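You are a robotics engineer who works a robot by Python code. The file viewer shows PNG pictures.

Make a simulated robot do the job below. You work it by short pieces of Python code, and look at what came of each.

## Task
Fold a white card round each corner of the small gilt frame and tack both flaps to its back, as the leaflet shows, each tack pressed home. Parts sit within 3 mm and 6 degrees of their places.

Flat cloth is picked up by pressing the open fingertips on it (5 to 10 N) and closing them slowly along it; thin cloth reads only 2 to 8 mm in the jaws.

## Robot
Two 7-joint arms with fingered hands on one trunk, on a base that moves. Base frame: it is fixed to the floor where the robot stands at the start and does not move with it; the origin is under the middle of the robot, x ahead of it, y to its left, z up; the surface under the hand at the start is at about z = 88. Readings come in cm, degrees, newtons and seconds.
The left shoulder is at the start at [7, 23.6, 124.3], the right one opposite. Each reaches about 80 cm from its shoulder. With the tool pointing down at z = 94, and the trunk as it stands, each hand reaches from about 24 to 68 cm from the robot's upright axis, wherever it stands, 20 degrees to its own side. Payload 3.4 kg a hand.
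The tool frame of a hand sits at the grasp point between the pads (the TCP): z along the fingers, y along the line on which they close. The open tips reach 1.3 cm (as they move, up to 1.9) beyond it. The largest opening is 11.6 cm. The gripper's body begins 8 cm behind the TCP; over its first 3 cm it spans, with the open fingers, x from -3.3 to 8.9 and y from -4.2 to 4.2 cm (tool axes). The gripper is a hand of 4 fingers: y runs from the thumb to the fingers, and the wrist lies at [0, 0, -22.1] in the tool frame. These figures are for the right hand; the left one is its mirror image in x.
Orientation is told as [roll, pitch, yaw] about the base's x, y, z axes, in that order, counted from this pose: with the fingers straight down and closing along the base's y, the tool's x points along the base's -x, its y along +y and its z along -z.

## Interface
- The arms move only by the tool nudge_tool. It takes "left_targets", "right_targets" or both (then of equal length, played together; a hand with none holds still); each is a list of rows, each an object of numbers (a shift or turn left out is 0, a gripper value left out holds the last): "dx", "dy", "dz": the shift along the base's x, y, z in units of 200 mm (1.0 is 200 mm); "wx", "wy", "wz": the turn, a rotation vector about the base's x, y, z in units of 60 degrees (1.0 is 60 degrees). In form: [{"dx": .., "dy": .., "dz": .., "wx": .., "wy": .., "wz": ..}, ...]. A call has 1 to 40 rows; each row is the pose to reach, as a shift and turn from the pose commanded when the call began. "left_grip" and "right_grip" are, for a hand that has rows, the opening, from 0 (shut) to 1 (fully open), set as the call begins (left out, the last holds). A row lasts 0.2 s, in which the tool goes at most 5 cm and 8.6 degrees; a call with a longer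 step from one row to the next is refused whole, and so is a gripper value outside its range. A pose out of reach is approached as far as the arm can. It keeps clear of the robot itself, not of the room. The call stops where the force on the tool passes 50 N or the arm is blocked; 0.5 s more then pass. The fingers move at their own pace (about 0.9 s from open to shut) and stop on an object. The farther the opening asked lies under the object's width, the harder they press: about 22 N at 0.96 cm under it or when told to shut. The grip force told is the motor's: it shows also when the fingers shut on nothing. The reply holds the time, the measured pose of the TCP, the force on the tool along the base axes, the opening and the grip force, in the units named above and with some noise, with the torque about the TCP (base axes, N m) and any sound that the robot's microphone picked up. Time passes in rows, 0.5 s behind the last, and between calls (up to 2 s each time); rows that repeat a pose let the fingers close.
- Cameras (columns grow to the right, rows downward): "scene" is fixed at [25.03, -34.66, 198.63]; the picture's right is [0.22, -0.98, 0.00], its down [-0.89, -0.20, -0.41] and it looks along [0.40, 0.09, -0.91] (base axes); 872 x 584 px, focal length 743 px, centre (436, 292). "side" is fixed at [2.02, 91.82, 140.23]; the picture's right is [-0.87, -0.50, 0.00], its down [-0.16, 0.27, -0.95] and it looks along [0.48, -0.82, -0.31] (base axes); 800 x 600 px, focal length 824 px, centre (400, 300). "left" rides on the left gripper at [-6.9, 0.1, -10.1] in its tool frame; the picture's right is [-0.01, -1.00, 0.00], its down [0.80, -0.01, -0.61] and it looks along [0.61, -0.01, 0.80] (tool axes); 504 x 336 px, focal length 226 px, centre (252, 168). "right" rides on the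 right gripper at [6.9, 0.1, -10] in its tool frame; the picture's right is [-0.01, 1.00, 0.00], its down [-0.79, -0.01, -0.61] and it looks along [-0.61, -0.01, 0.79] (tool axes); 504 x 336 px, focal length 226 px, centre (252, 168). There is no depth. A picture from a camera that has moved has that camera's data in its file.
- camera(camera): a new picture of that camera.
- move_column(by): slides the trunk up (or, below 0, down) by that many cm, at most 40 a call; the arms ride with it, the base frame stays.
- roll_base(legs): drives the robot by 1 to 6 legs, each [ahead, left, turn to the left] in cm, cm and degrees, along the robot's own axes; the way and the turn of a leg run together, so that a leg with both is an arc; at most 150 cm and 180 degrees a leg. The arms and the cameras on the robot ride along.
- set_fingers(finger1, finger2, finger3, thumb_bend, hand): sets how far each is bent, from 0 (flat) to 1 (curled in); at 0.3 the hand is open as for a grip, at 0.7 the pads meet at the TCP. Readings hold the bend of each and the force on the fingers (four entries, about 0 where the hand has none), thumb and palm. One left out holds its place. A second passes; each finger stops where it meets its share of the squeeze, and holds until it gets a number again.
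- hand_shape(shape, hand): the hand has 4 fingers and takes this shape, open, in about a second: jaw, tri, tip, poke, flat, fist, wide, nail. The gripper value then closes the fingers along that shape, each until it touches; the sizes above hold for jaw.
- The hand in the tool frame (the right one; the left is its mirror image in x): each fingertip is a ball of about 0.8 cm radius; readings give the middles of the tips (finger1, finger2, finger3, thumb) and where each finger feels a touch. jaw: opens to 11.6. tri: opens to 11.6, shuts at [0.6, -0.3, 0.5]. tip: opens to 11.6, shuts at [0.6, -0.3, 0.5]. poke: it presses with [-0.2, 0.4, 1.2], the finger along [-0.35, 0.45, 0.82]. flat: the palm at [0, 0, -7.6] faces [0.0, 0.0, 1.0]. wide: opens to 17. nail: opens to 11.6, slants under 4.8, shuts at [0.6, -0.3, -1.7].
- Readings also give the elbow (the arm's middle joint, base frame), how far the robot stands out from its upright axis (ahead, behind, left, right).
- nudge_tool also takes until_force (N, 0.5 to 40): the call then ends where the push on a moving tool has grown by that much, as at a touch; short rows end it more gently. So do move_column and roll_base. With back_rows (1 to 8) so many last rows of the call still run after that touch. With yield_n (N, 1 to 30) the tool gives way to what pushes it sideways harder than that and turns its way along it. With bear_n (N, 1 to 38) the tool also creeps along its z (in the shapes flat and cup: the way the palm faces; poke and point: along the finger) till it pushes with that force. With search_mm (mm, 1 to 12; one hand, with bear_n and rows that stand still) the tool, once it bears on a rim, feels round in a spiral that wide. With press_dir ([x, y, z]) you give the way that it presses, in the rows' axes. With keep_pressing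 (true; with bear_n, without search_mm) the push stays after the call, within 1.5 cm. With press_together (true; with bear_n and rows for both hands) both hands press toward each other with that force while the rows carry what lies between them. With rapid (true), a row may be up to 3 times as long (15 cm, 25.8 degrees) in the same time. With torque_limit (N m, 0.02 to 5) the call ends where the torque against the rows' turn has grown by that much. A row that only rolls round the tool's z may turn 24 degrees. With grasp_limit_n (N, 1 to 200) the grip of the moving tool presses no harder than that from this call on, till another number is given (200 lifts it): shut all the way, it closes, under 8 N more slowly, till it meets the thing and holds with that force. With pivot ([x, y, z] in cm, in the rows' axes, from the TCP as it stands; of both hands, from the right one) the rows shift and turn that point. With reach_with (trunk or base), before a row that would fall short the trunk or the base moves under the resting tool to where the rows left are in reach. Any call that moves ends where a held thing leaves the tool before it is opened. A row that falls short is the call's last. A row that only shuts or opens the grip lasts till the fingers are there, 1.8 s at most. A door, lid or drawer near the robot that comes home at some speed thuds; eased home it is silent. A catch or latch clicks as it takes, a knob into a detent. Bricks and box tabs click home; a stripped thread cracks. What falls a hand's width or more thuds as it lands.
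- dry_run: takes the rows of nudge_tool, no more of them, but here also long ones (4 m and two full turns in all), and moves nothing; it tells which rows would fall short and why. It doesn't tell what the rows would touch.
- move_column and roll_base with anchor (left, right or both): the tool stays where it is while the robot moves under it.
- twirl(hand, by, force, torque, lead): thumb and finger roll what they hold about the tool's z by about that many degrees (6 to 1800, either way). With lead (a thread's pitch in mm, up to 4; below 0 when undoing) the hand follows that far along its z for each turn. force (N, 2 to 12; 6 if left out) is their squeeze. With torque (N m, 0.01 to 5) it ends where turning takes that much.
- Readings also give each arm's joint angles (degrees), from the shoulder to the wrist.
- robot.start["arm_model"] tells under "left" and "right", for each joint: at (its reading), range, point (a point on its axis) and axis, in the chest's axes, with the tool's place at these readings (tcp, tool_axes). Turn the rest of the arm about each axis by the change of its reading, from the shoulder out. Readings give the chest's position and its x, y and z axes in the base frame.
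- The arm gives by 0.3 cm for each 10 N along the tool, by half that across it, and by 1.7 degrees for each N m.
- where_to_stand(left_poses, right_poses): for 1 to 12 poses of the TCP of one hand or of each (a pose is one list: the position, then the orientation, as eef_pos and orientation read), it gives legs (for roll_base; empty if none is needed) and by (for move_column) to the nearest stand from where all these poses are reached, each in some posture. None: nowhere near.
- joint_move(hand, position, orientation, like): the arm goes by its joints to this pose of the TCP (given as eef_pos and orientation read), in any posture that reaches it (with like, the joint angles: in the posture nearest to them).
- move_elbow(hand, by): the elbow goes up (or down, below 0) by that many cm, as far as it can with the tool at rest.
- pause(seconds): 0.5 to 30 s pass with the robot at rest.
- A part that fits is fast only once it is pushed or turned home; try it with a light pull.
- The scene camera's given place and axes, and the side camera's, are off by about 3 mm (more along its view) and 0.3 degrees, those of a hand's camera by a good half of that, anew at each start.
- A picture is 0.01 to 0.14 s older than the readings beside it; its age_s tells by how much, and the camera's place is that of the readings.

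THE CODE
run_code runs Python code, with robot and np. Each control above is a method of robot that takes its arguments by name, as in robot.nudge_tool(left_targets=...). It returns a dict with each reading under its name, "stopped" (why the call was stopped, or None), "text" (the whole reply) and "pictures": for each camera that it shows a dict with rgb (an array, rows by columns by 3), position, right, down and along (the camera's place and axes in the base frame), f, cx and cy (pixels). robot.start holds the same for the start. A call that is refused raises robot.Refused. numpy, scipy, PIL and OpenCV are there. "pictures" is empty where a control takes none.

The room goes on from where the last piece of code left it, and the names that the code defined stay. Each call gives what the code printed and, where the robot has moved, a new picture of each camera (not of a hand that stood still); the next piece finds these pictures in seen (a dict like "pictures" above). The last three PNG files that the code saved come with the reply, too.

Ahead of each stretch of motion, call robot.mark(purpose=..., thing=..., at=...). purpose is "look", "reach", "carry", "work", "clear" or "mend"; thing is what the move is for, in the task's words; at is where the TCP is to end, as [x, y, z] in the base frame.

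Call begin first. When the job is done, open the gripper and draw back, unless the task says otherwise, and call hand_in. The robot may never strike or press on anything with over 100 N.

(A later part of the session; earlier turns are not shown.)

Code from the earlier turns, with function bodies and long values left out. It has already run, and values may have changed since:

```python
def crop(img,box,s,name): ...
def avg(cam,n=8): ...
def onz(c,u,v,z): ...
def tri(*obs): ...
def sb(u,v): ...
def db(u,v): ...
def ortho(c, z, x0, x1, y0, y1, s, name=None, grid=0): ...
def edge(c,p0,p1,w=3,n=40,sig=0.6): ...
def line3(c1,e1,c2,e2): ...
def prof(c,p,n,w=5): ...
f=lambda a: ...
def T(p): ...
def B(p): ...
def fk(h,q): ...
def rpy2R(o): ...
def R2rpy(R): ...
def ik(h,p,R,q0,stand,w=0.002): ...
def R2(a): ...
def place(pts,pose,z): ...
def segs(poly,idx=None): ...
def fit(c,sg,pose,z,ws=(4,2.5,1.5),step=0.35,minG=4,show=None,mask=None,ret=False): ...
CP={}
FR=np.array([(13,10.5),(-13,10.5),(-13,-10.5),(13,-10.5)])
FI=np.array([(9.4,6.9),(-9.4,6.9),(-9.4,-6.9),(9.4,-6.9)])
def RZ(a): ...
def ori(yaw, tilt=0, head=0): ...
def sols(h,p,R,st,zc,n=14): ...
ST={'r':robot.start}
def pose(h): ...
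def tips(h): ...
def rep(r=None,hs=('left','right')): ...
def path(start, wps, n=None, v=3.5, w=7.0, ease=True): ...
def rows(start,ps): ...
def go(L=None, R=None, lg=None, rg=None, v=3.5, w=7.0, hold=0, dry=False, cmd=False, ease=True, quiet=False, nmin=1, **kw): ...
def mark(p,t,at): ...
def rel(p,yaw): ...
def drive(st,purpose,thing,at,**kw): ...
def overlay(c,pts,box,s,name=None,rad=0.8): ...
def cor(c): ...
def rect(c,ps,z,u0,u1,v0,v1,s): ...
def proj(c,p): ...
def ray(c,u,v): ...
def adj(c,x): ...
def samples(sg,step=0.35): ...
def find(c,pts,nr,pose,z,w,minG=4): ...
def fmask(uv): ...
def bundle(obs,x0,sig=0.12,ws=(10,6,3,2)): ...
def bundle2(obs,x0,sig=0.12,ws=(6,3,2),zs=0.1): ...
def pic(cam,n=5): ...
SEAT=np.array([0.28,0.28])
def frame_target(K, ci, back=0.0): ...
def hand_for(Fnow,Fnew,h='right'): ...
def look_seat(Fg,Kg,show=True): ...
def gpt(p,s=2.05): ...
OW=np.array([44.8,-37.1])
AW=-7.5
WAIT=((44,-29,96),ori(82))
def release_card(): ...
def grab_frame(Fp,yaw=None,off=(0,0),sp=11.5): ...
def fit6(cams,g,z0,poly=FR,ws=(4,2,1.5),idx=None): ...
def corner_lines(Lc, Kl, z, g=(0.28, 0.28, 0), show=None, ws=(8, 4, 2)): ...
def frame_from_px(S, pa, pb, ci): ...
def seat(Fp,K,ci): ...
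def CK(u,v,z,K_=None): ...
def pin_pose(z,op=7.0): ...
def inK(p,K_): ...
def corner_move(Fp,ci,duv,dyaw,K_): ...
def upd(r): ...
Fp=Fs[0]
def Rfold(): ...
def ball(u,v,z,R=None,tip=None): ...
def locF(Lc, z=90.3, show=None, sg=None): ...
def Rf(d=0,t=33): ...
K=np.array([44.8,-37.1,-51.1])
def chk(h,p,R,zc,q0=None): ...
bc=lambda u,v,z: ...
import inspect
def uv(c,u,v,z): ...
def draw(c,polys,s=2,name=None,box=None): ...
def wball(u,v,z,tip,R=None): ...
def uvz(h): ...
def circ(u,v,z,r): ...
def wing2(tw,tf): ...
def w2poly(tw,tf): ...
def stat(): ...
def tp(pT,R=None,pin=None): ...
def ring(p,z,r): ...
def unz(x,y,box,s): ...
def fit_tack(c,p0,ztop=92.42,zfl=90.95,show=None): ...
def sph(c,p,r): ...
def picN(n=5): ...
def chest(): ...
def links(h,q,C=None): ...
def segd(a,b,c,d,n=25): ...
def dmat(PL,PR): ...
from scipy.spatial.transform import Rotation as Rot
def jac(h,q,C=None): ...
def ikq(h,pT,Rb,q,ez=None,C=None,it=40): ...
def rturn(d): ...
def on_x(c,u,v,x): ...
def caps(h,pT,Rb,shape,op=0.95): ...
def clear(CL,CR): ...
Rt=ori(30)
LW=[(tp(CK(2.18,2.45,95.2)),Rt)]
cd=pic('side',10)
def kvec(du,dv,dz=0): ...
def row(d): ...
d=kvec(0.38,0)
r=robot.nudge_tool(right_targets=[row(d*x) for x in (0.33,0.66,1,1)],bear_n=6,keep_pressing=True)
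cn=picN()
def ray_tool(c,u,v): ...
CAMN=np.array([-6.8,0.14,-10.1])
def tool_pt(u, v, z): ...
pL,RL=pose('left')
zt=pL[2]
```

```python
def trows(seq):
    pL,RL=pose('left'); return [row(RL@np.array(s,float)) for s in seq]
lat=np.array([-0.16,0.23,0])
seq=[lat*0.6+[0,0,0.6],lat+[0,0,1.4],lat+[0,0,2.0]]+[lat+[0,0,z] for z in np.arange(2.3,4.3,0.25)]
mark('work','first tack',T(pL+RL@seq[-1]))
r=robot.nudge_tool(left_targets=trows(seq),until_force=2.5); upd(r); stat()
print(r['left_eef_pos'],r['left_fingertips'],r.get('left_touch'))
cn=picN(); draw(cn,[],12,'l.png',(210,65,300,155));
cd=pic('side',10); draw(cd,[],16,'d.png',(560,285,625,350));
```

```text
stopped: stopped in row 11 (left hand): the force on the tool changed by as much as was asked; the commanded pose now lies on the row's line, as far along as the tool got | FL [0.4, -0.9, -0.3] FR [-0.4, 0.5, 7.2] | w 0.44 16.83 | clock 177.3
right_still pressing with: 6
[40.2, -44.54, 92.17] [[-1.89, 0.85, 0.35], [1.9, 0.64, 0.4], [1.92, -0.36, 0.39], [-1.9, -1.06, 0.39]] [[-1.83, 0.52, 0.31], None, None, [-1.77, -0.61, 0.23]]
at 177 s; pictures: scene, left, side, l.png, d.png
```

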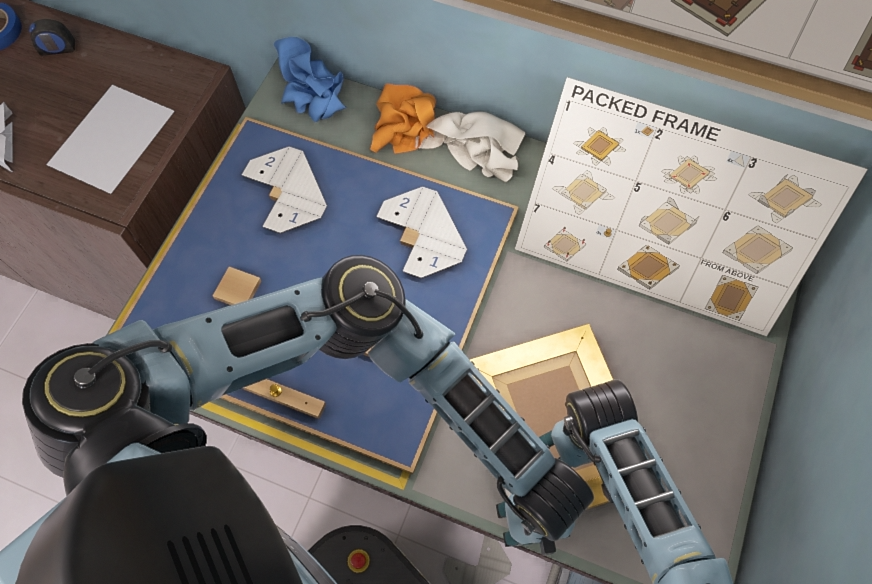

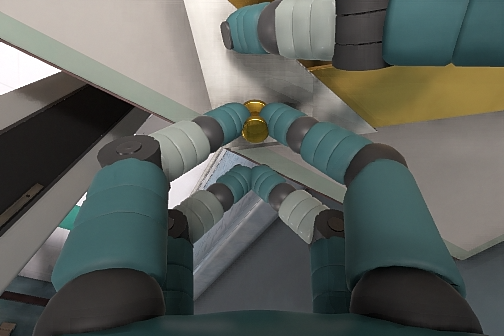

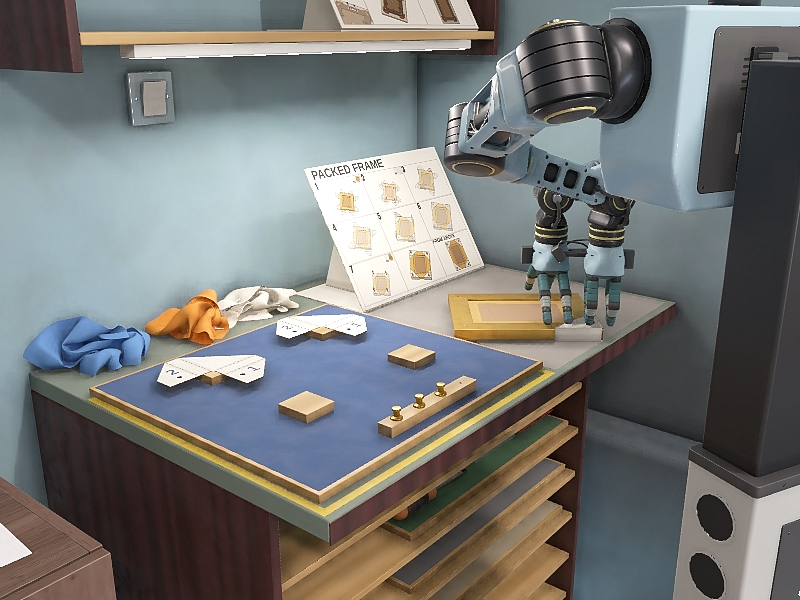

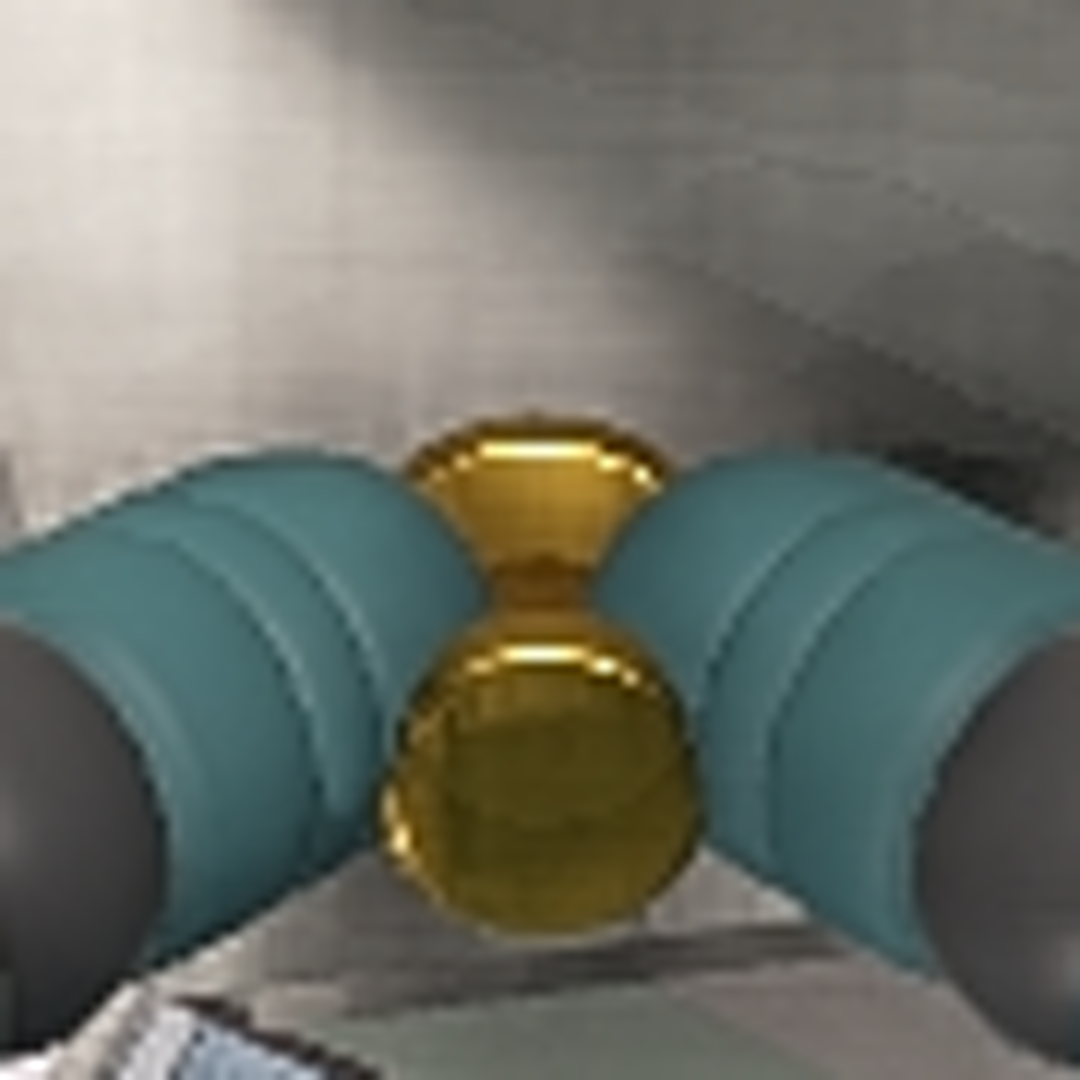

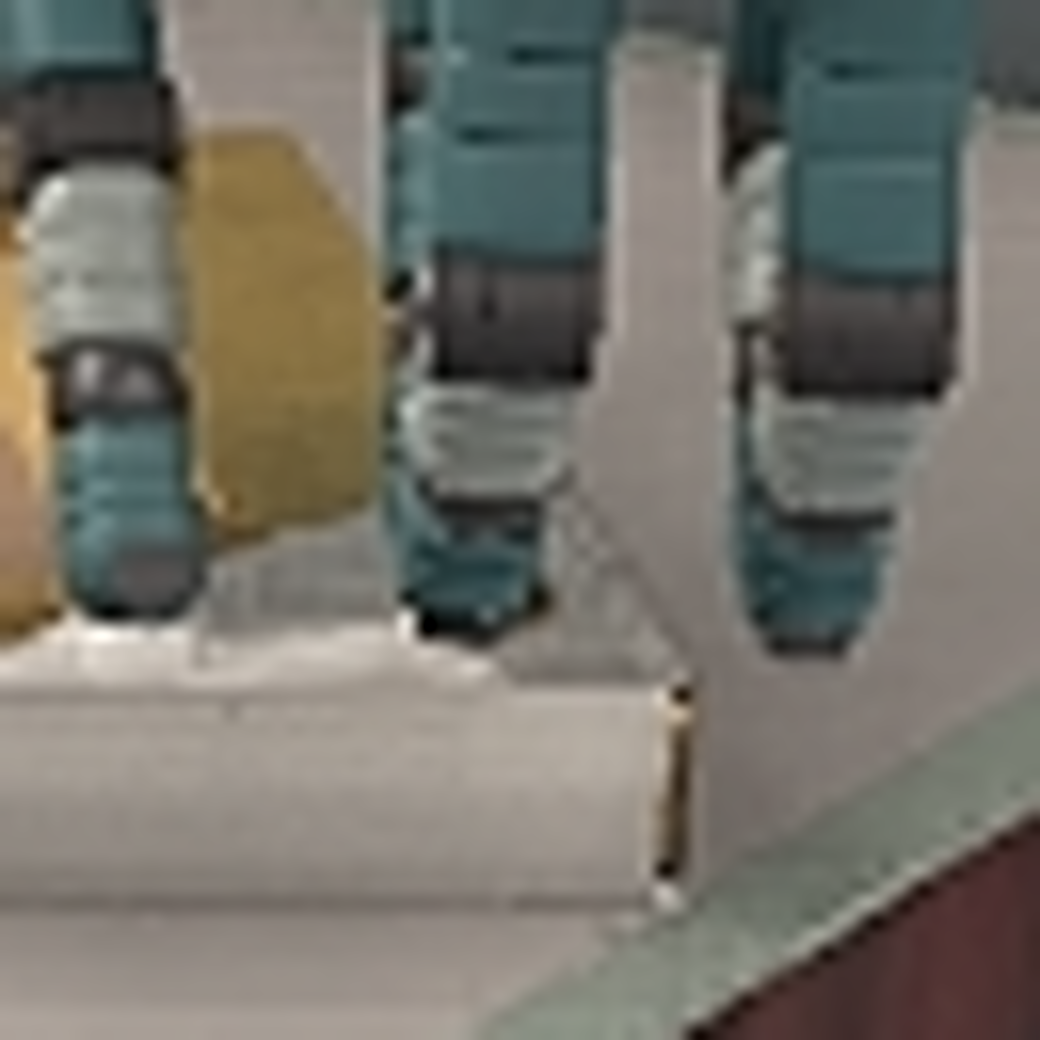

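```python
mark('work','first tack',T(pose('left')[0])-[0,0,0.5])
r=robot.nudge_tool(left_targets=[{}]*8,bear_n=14,left_grip=0,grasp_limit_n=20); upd(r); stat()
print(r['text'])
cn=picN(); draw(cn,[],12,'l.png',(210,65,300,155));
cd=pic('side',10); draw(cd,[],16,'d.png',(560,285,625,350));
```

```text
stopped: None | FL [1.2, 1.3, 13.0] FR [0.6, -1.4, 5.9] | w 0.48 16.84 | clock 179.2
right_still pressing with: 6
heard: snap
clock: 179.2
left_eef_pos: [40.18, -44.55, 91.94]
left_orientation: [-0.3, -0.7, 21.2]
left_wrist_force: [1.2, 1.3, 13.0]
left_mean force: [0.94, 0.54, 12.51]
left_torque: [0.08, -0.16, 0.0]
left_gripper_width: 0.48
left_finger_force: 19.8
left_shape: tip
left_bend: [0.7, 0.71, 0.72, 0.67]
left_finger forces: [29.2, 0.1, 0.0, 0.0, 28.8, 0.0]
left_fingertips: [[-1.89, 0.85, 0.35], [1.9, 0.64, 0.4], [1.92, -0.36, 0.39], [-1.85, -0.89, 0.22]]
left_touch: [[-1.7, 0.65, 0.51], -, -, [-1.71, -0.7, 0.47]]
left_joint angles: [68.6, -3.8, -107.7, 78.8, -109.6, 71.3, 53.9]
left_elbow: [52.57, -19.38, 124.74]
right_eef_pos: [51.68, -49.22, 90.28]
right_orientation: [-2.1, 0.5, 32.1]
right_wrist_force: [0.6, -1.4, 5.9]
right_mean force: [-0.04, -0.29, 5.72]
right_still pressing with: 6
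right_torque: [0.43, 0.39, 0.04]
right_gripper_width: 16.84
right_finger_force: 0.1
right_shape: wide
right_bend: [0.0, 0.0, 0.0, 0.05]
right_finger forces: [6.2, 0.0, 0.0, 0.0, 0.1, 0.1]
right_fingertips: [[1.84, 9.45, -1.42], [-1.87, 9.47, -1.4], [-1.95, -9.39, -1.32], [1.82, -9.28, -1.11]]
right_touch: [[1.94, 9.57, -0.92], -, -, -]
right_joint angles: [66.0, 18.7, -99.1, 75.3, -111.3, 69.1, 87.4]
right_elbow: [25.65, -59.42, 124.44]
left joints allow a turn about the tool's z of: [220.0, -140.0]
trunk travel left (down, up): [-86.2, 7.8]
robot x, y, heading: [15.67, -17.33, -33.2]
stands out: [58.3, 26.3, 29.2, 36.6]
chest position: [15.72, -17.6, 135.52]
chest axes: [[0.835, -0.5502, -0.0015], [0.5502, 0.835, 0.0001], [0.0012, -0.0009, 1.0]]
heard: snap
at 179 s; pictures: scene, side, l.png, d.png
```

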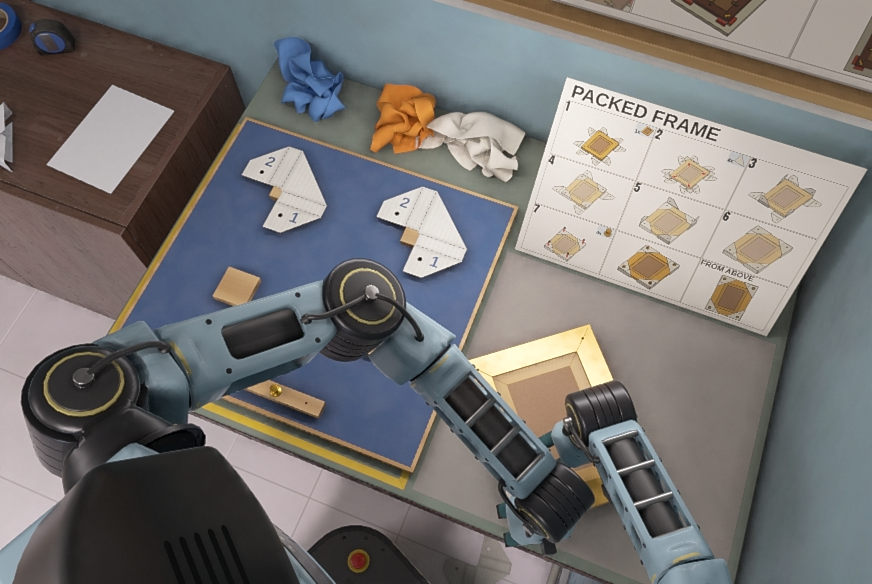

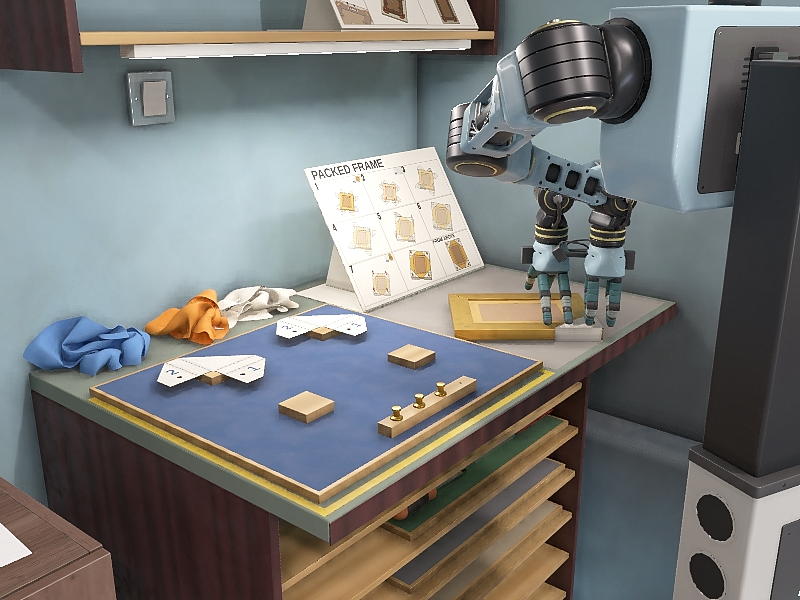

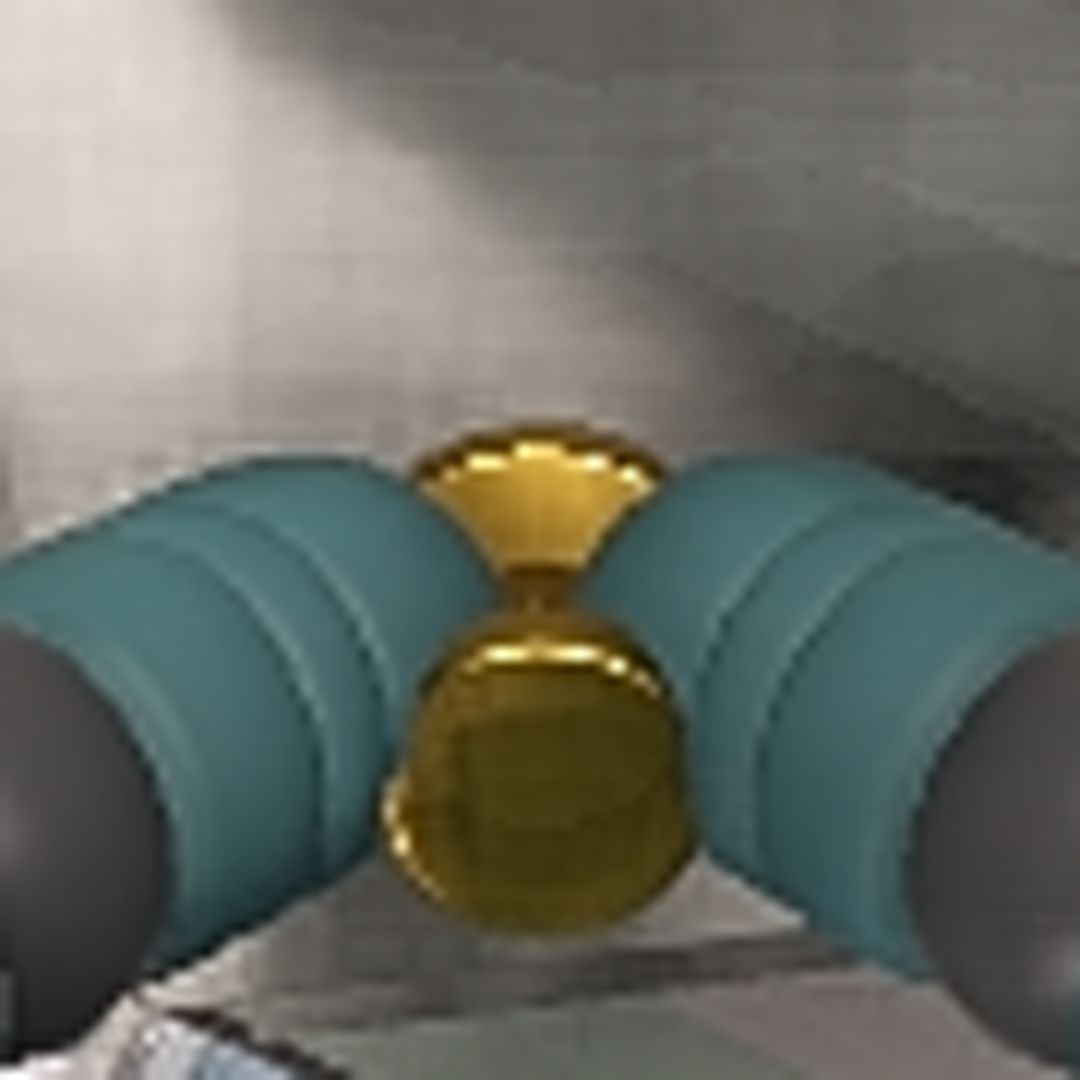

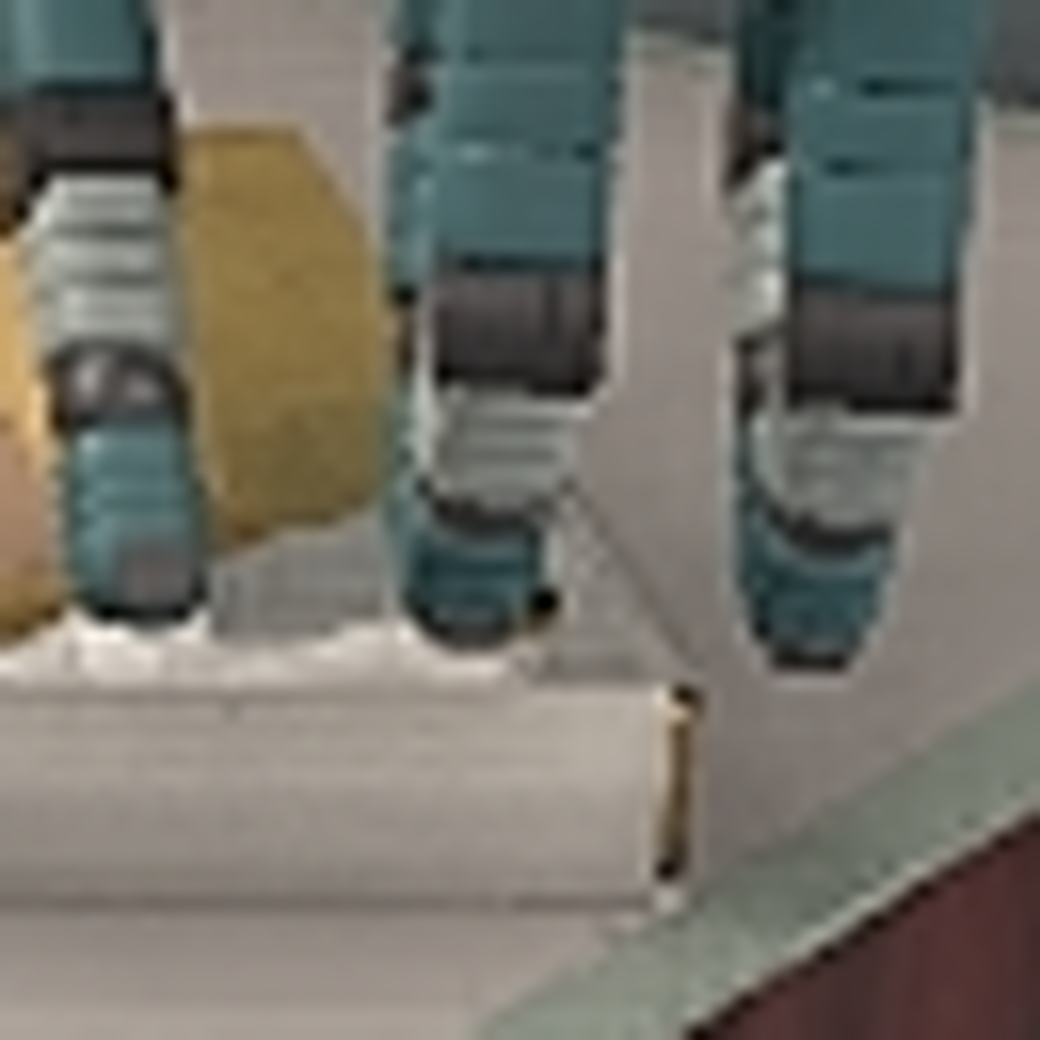

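```python
r=robot.nudge_tool(left_targets=[row([0,0,z]) for z in (0.25,0.45,0.58,0.58,0.58)]); upd(r); stat()
print(r['left_eef_pos'],r.get('left_mean force'))
```

```text
stopped: None | FL [1.6, -1.2, -1.4] FR [-2.0, 2.1, 6.4] | w 0.47 16.79 | clock 180.7
right_still pressing with: 6
[40.22, -44.56, 91.97] [0.81, -0.98, -1.41]
at 181 s; pictures: scene, side
```

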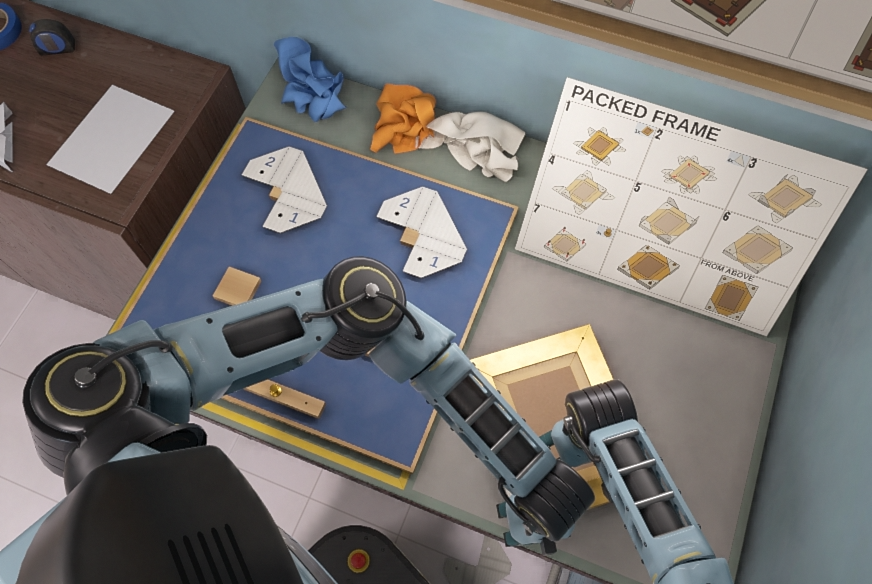

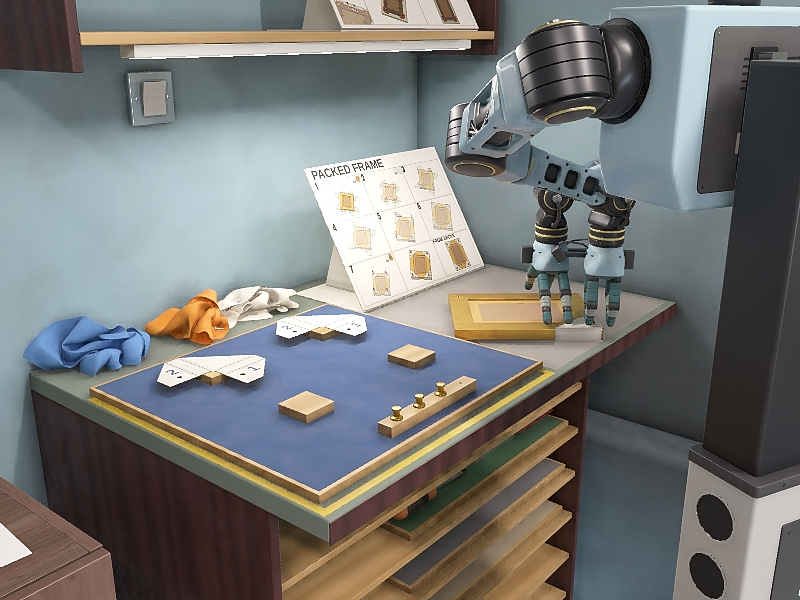

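```python
p=T(pose('left')[0])
mark('clear','first tack',p+[-1,0,4.5])
r=robot.nudge_tool(left_targets=[row([0,0,z]) for z in (-0.05,-0.05,0.3,1.5,3.0)]+[row(B([-0.6,0.2,4.3]))],left_grip=2.4/11.6); upd(r); stat()
cn=picN(); draw(cn,[],5,'l.png',(170,0,370,170));
cd=pic('side',10); draw(cd,[],16,'d.png',(555,285,620,350));
```

```text
stopped: None | FL [1.0, -0.2, -1.5] FR [-0.4, 0.2, 5.4] | w 2.39 16.86 | clock 183.2
right_still pressing with: 6
at 183 s; pictures: scene, left, side, l.png, d.png
```

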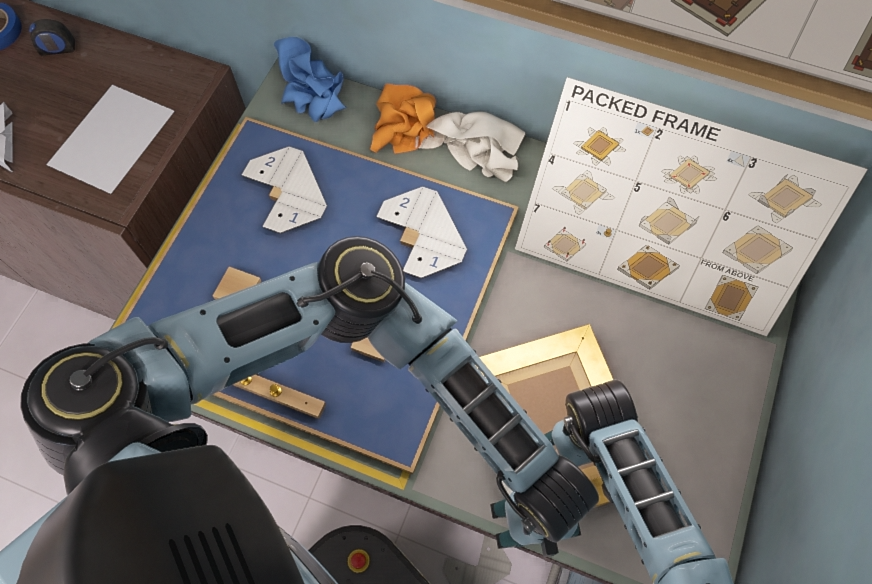

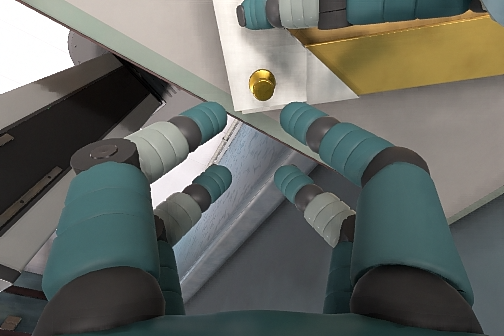

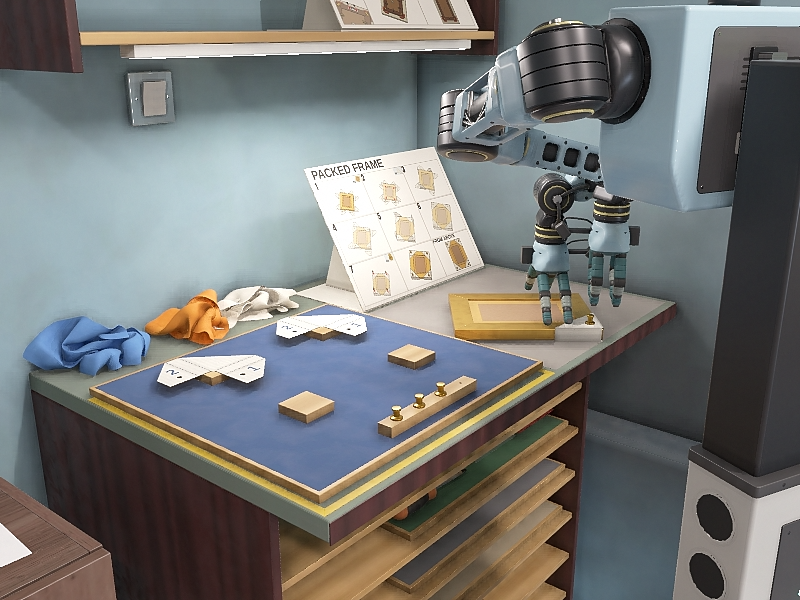

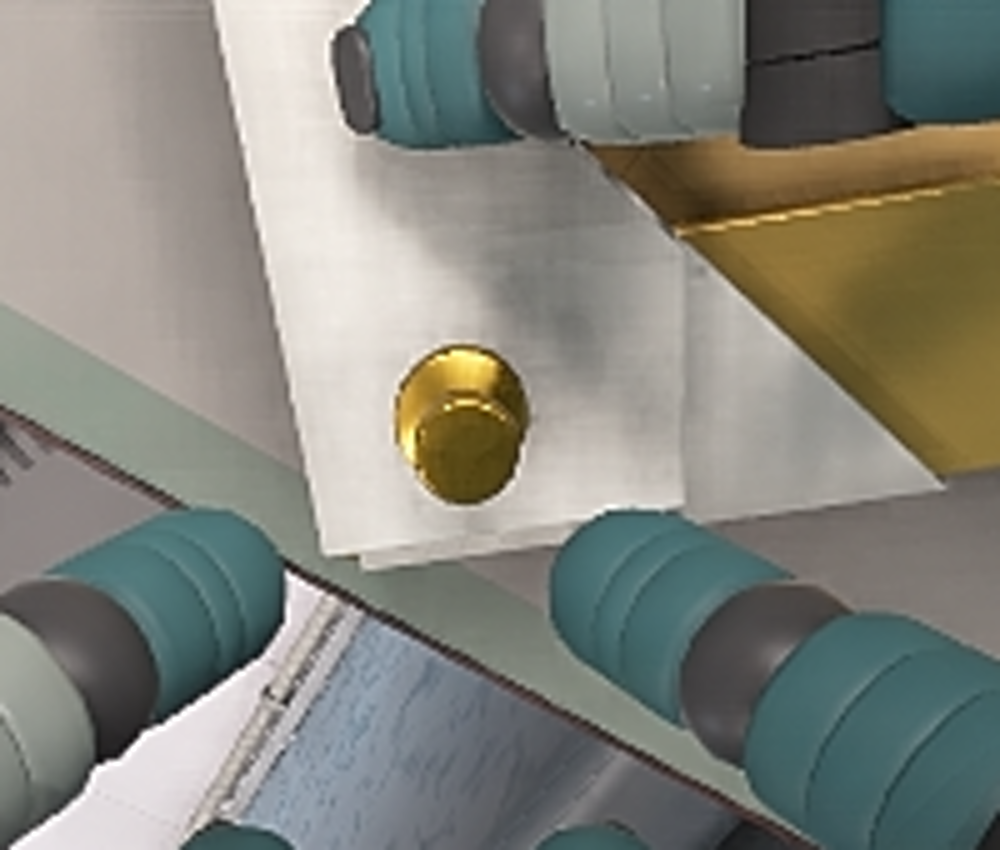

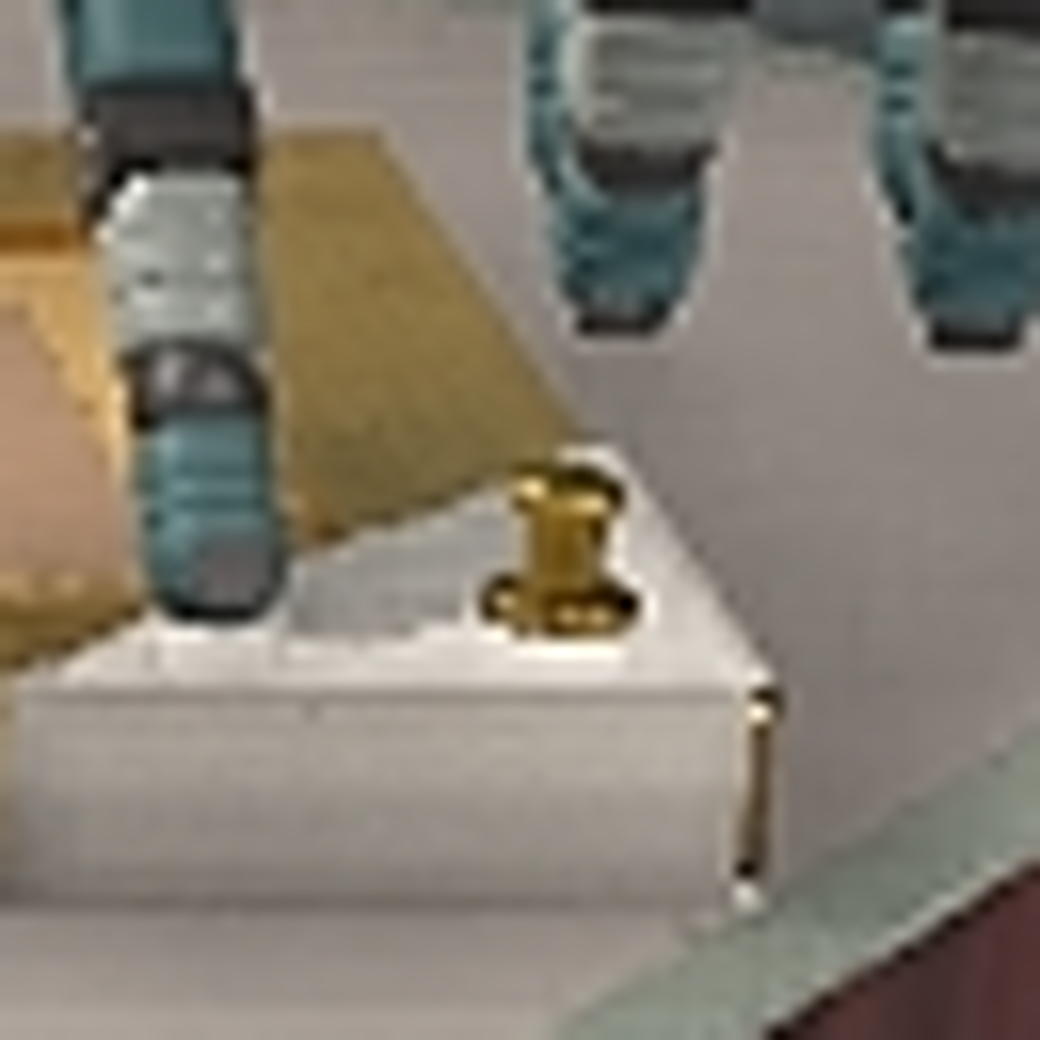

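```python
import dis, io
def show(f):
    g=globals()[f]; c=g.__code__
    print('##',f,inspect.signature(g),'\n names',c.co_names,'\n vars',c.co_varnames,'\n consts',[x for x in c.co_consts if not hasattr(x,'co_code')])
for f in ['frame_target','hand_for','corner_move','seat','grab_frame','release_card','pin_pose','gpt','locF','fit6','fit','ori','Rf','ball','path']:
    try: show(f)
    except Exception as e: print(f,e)
print(FR,SEAT,WAIT,CP,OW,AW)
```

```text
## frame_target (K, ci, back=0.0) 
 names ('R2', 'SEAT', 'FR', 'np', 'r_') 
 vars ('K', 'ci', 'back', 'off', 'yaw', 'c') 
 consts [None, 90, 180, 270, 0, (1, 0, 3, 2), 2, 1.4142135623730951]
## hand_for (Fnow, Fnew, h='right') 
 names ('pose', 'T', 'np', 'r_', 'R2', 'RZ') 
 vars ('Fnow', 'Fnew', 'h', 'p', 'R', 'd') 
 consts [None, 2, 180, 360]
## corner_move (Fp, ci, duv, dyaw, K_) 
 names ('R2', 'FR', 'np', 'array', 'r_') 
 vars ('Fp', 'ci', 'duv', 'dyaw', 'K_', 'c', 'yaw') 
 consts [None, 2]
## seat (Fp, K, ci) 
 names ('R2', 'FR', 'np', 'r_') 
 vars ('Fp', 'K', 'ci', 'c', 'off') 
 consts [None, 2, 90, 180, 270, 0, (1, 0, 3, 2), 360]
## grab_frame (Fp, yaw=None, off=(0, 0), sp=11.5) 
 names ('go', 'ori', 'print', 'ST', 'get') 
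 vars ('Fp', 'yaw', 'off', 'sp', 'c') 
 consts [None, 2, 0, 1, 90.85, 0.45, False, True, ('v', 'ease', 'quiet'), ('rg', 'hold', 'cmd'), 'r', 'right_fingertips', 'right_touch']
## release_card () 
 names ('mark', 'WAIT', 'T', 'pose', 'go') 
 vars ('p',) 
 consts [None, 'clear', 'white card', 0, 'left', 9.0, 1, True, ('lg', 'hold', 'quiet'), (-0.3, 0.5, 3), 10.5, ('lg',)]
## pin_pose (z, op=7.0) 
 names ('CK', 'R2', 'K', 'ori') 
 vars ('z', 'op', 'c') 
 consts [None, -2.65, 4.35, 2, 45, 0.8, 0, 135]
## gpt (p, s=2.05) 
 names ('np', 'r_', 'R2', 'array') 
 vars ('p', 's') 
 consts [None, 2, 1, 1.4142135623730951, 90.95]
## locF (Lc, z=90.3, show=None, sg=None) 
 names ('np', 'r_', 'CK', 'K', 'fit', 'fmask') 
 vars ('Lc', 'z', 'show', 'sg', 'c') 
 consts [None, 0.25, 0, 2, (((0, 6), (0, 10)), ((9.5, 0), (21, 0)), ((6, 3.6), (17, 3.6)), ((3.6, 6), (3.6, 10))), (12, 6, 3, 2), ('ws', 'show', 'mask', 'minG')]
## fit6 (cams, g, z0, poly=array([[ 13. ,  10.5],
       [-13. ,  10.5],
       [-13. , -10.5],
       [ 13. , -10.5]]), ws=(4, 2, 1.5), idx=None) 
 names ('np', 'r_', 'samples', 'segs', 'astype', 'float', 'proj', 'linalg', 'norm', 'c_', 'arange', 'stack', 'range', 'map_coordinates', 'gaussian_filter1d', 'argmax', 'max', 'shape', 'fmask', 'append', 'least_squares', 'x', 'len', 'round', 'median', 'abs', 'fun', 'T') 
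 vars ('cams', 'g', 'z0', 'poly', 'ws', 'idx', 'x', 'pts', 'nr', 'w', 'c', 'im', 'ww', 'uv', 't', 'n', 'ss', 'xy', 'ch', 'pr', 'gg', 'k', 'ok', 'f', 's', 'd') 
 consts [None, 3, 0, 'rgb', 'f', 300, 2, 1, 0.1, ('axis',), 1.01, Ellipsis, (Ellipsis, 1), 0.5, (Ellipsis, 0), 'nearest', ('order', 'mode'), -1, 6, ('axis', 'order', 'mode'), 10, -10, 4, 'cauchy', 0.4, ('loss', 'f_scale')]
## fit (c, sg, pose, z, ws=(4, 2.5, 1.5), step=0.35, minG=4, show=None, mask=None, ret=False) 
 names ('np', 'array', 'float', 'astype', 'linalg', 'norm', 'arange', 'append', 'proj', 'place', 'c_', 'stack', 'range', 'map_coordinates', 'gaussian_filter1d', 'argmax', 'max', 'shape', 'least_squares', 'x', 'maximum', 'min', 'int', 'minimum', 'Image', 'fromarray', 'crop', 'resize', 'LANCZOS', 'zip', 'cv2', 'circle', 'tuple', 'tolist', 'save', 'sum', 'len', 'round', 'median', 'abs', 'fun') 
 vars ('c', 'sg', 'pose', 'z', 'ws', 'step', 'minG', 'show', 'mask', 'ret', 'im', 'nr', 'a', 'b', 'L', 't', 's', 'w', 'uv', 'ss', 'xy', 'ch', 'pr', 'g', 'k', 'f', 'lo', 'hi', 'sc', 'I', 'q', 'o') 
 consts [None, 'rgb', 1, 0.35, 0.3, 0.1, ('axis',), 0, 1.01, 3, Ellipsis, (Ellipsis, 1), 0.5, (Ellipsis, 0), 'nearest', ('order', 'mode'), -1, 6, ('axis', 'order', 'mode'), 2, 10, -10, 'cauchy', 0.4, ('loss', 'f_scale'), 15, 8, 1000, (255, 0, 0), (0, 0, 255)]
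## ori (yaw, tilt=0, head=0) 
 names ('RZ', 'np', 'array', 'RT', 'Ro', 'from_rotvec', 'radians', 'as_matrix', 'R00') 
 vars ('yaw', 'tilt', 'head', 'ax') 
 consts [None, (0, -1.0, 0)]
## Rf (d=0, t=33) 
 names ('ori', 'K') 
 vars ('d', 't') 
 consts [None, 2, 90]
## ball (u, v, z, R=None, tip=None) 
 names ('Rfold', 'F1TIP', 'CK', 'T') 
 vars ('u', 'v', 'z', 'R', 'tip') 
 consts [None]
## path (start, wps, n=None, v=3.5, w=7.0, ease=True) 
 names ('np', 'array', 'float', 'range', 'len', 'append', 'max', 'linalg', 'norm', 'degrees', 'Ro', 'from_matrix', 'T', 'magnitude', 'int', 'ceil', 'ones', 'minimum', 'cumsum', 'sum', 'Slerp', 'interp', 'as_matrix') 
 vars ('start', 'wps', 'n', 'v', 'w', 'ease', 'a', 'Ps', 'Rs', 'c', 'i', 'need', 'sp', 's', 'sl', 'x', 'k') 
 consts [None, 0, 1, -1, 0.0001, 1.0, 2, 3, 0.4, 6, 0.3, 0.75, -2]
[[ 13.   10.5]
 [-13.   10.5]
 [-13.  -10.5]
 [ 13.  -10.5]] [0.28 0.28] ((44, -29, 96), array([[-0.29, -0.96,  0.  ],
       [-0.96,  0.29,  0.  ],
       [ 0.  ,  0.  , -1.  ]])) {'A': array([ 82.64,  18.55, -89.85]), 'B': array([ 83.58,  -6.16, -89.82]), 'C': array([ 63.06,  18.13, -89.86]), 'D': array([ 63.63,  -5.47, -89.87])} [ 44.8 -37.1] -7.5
at 183 s; pictures: none, as the robot has not moved
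```

```python
pR=T(pose('right')[0])
Rg=ori(Fp[2])
RW=[(pR+[0,0,1.8],None),(np.r_[Fp[:2],93.6],Rg)]
LW=[(np.array([46.5,-26,100.5]),ori(35)),(np.array([60,-13,106.]),ori(45))]
t_=go(L=LW,R=RW,dry=True); print(t_)
if t_.startswith('every'):
    mark('reach','second white card and the frame',RW[-1][0])
    go(L=LW,R=RW,quiet=True); stat()
    r=robot.hand_shape(shape='jaw',hand='right'); upd(r)
    print(r['right_fingertips'],r['right_eef_pos'])
cs=pic('scene'); cr=pic('right')
print(fit(cs,segs(FR),Fp,90.15,mask=fmask,show='s.png'))
print(fit(cr,segs(FR)+segs(FI),Fp,90.15,ws=(8,4,2),mask=fmask,show='r.png'))
```

```text
every row is in reach
left fingertips at the last pose, as now bent (base frame): [[57.6, -19.2, 105.5], [54.6, -21.5, 105.6], [57.0, -24.7, 105.5], [60.0, -22.5, 105.5]]
right fingertips at the last pose, as now bent (base frame): [[49.1, -38.8, 94.7], [52.4, -37.0, 94.6], [61.8, -53.4, 94.9], [58.6, -55.1, 94.8]]
stopped: None | FL [-0.3, 0.1, -0.4] FR [-1.1, -0.6, 0.1] | w 2.42 16.86 | clock 187.0
[[1.9, 6.78, 0.33], [-1.93, 6.78, 0.43], [-1.89, -6.74, 0.43], [1.95, -6.69, 0.46]] [55.48, -46.14, 93.48]
numpy/_core/fromnumeric.py:3860: RuntimeWarning: Mean of empty slice.
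  return _methods._mean(a, axis=axis, dtype=dtype,
numpy/_core/_methods.py:144: RuntimeWarning: invalid value encountered in scalar divide
  ret = ret.dtype.type(ret / rcount)
(array([ 61.96, -37.15,  38.68]), 0, 264, nan)
(array([ 62.18, -37.07,  38.72]), 133, 444, 0.22)
at 188 s; pictures: scene, right, left, side, s.png, r.png
```

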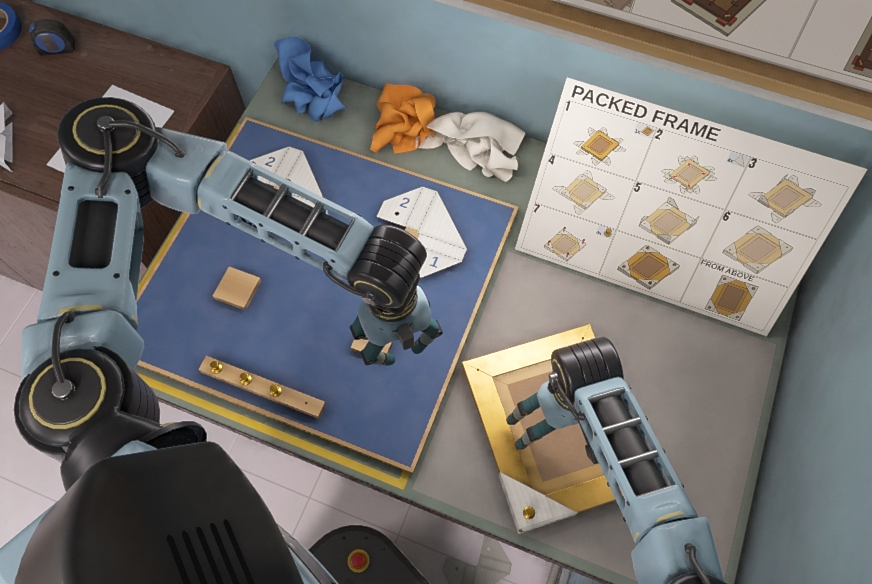

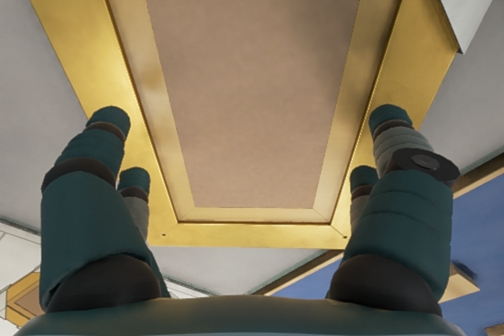

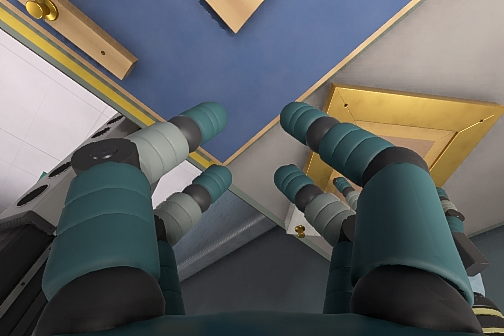

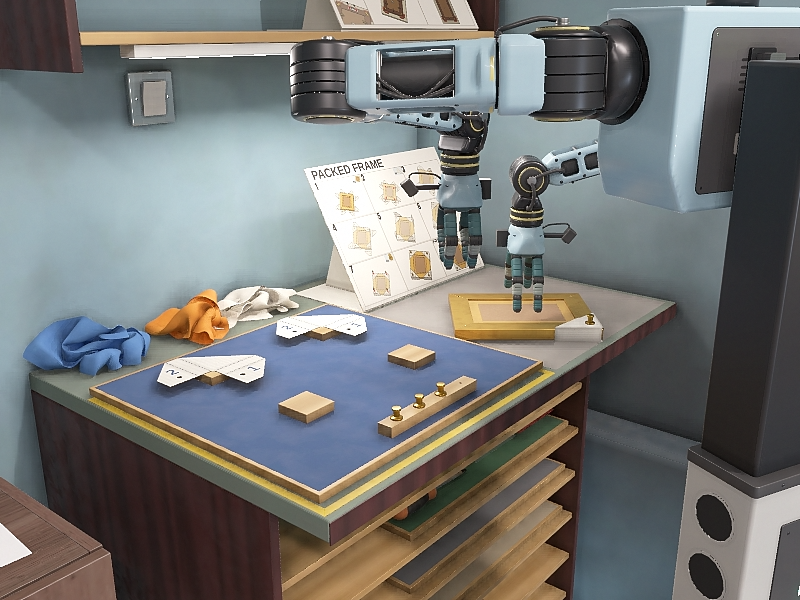

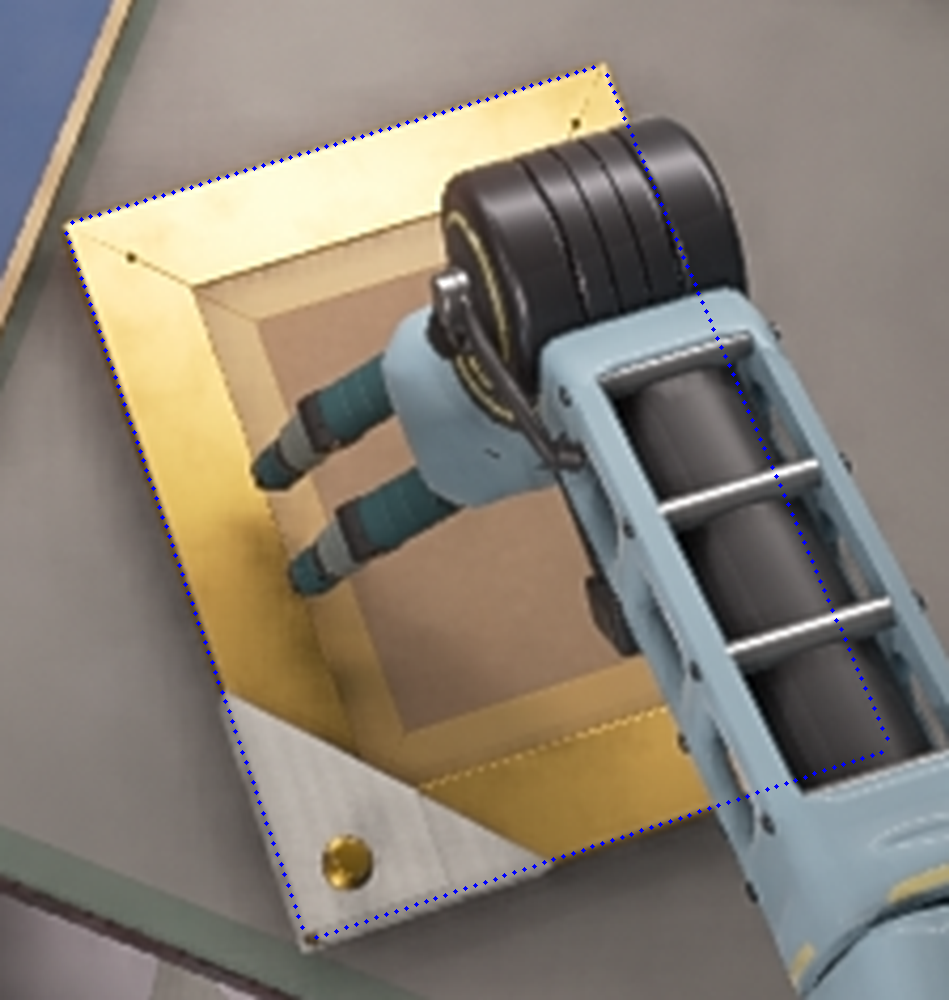

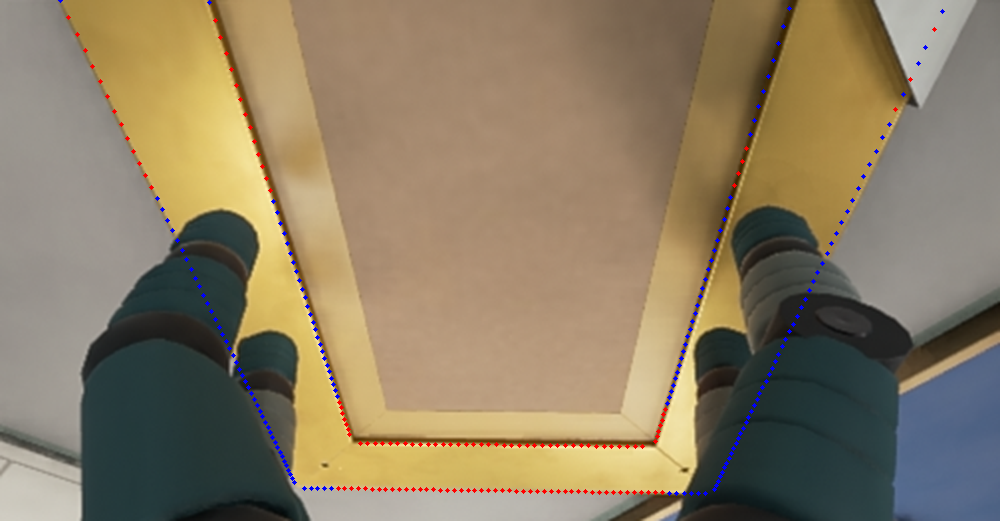

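```python
Fp=np.array([62.1,-37.1,38.7])
c_,A_=chest(); C124=(np.array([c_[0],c_[1],124.0]),A_)
qR=np.array(ST['r']['right_joint angles'])
for p,y in (((62.1,-37.1,93.5),38.7),((62.1,-37.1,90.9),38.7),((69.7,-39,90.9),80),((69.7,-39,90.9),129)):
    q,P_,e=ikq('right',np.array(p),ori(y),qR,None,C124); print(p,y,q.round(),P_[3].round(1),round(e,2)); qR=q
mark('reach','second white card',[60,-13,94.5])
r=robot.move_column(by=-11.5,anchor='right'); upd(r); stat()
print(T(pose('left')[0]),T(pose('right')[0]),T(np.array(r['right_elbow'])),r['chest position'])
print(frame_target(K,0),frame_target(K,0,7.7))
```

```text
(62.1, -37.1, 93.5) 38.7 [  78.   15.  -89.   79. -101.   85.   91.] [ 37.  -54.2 118.6] 0.0
(62.1, -37.1, 90.9) 38.7 [  76.   15.  -91.   77. -102.   83.   90.] [ 37.  -53.8 117.5] 0.0
(69.7, -39, 90.9) 80 [ 78.  -2. -91.  41. -98.  81.  30.] [ 40.6 -46.4 118.3] 0.0
(69.7, -39, 90.9) 129 [ 78.  -2. -92.  41. -97.  80. -19.] [ 40.6 -46.4 118.4] 0.0
stopped: None | FL [0.1, 0.7, 1.3] FR [-0.5, -0.2, 0.6] | w 2.42 11.49 | clock 190.2
[ 60.07 -13.2   94.49] [ 61.79 -37.13  93.47] [ 36.8  -54.6  118.77] [16.04, -17.52, 124.0]
[ 61.53 -40.67 128.9 ] [ 69.19 -41.48 128.9 ]
at 190 s; pictures: scene, left, side
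```

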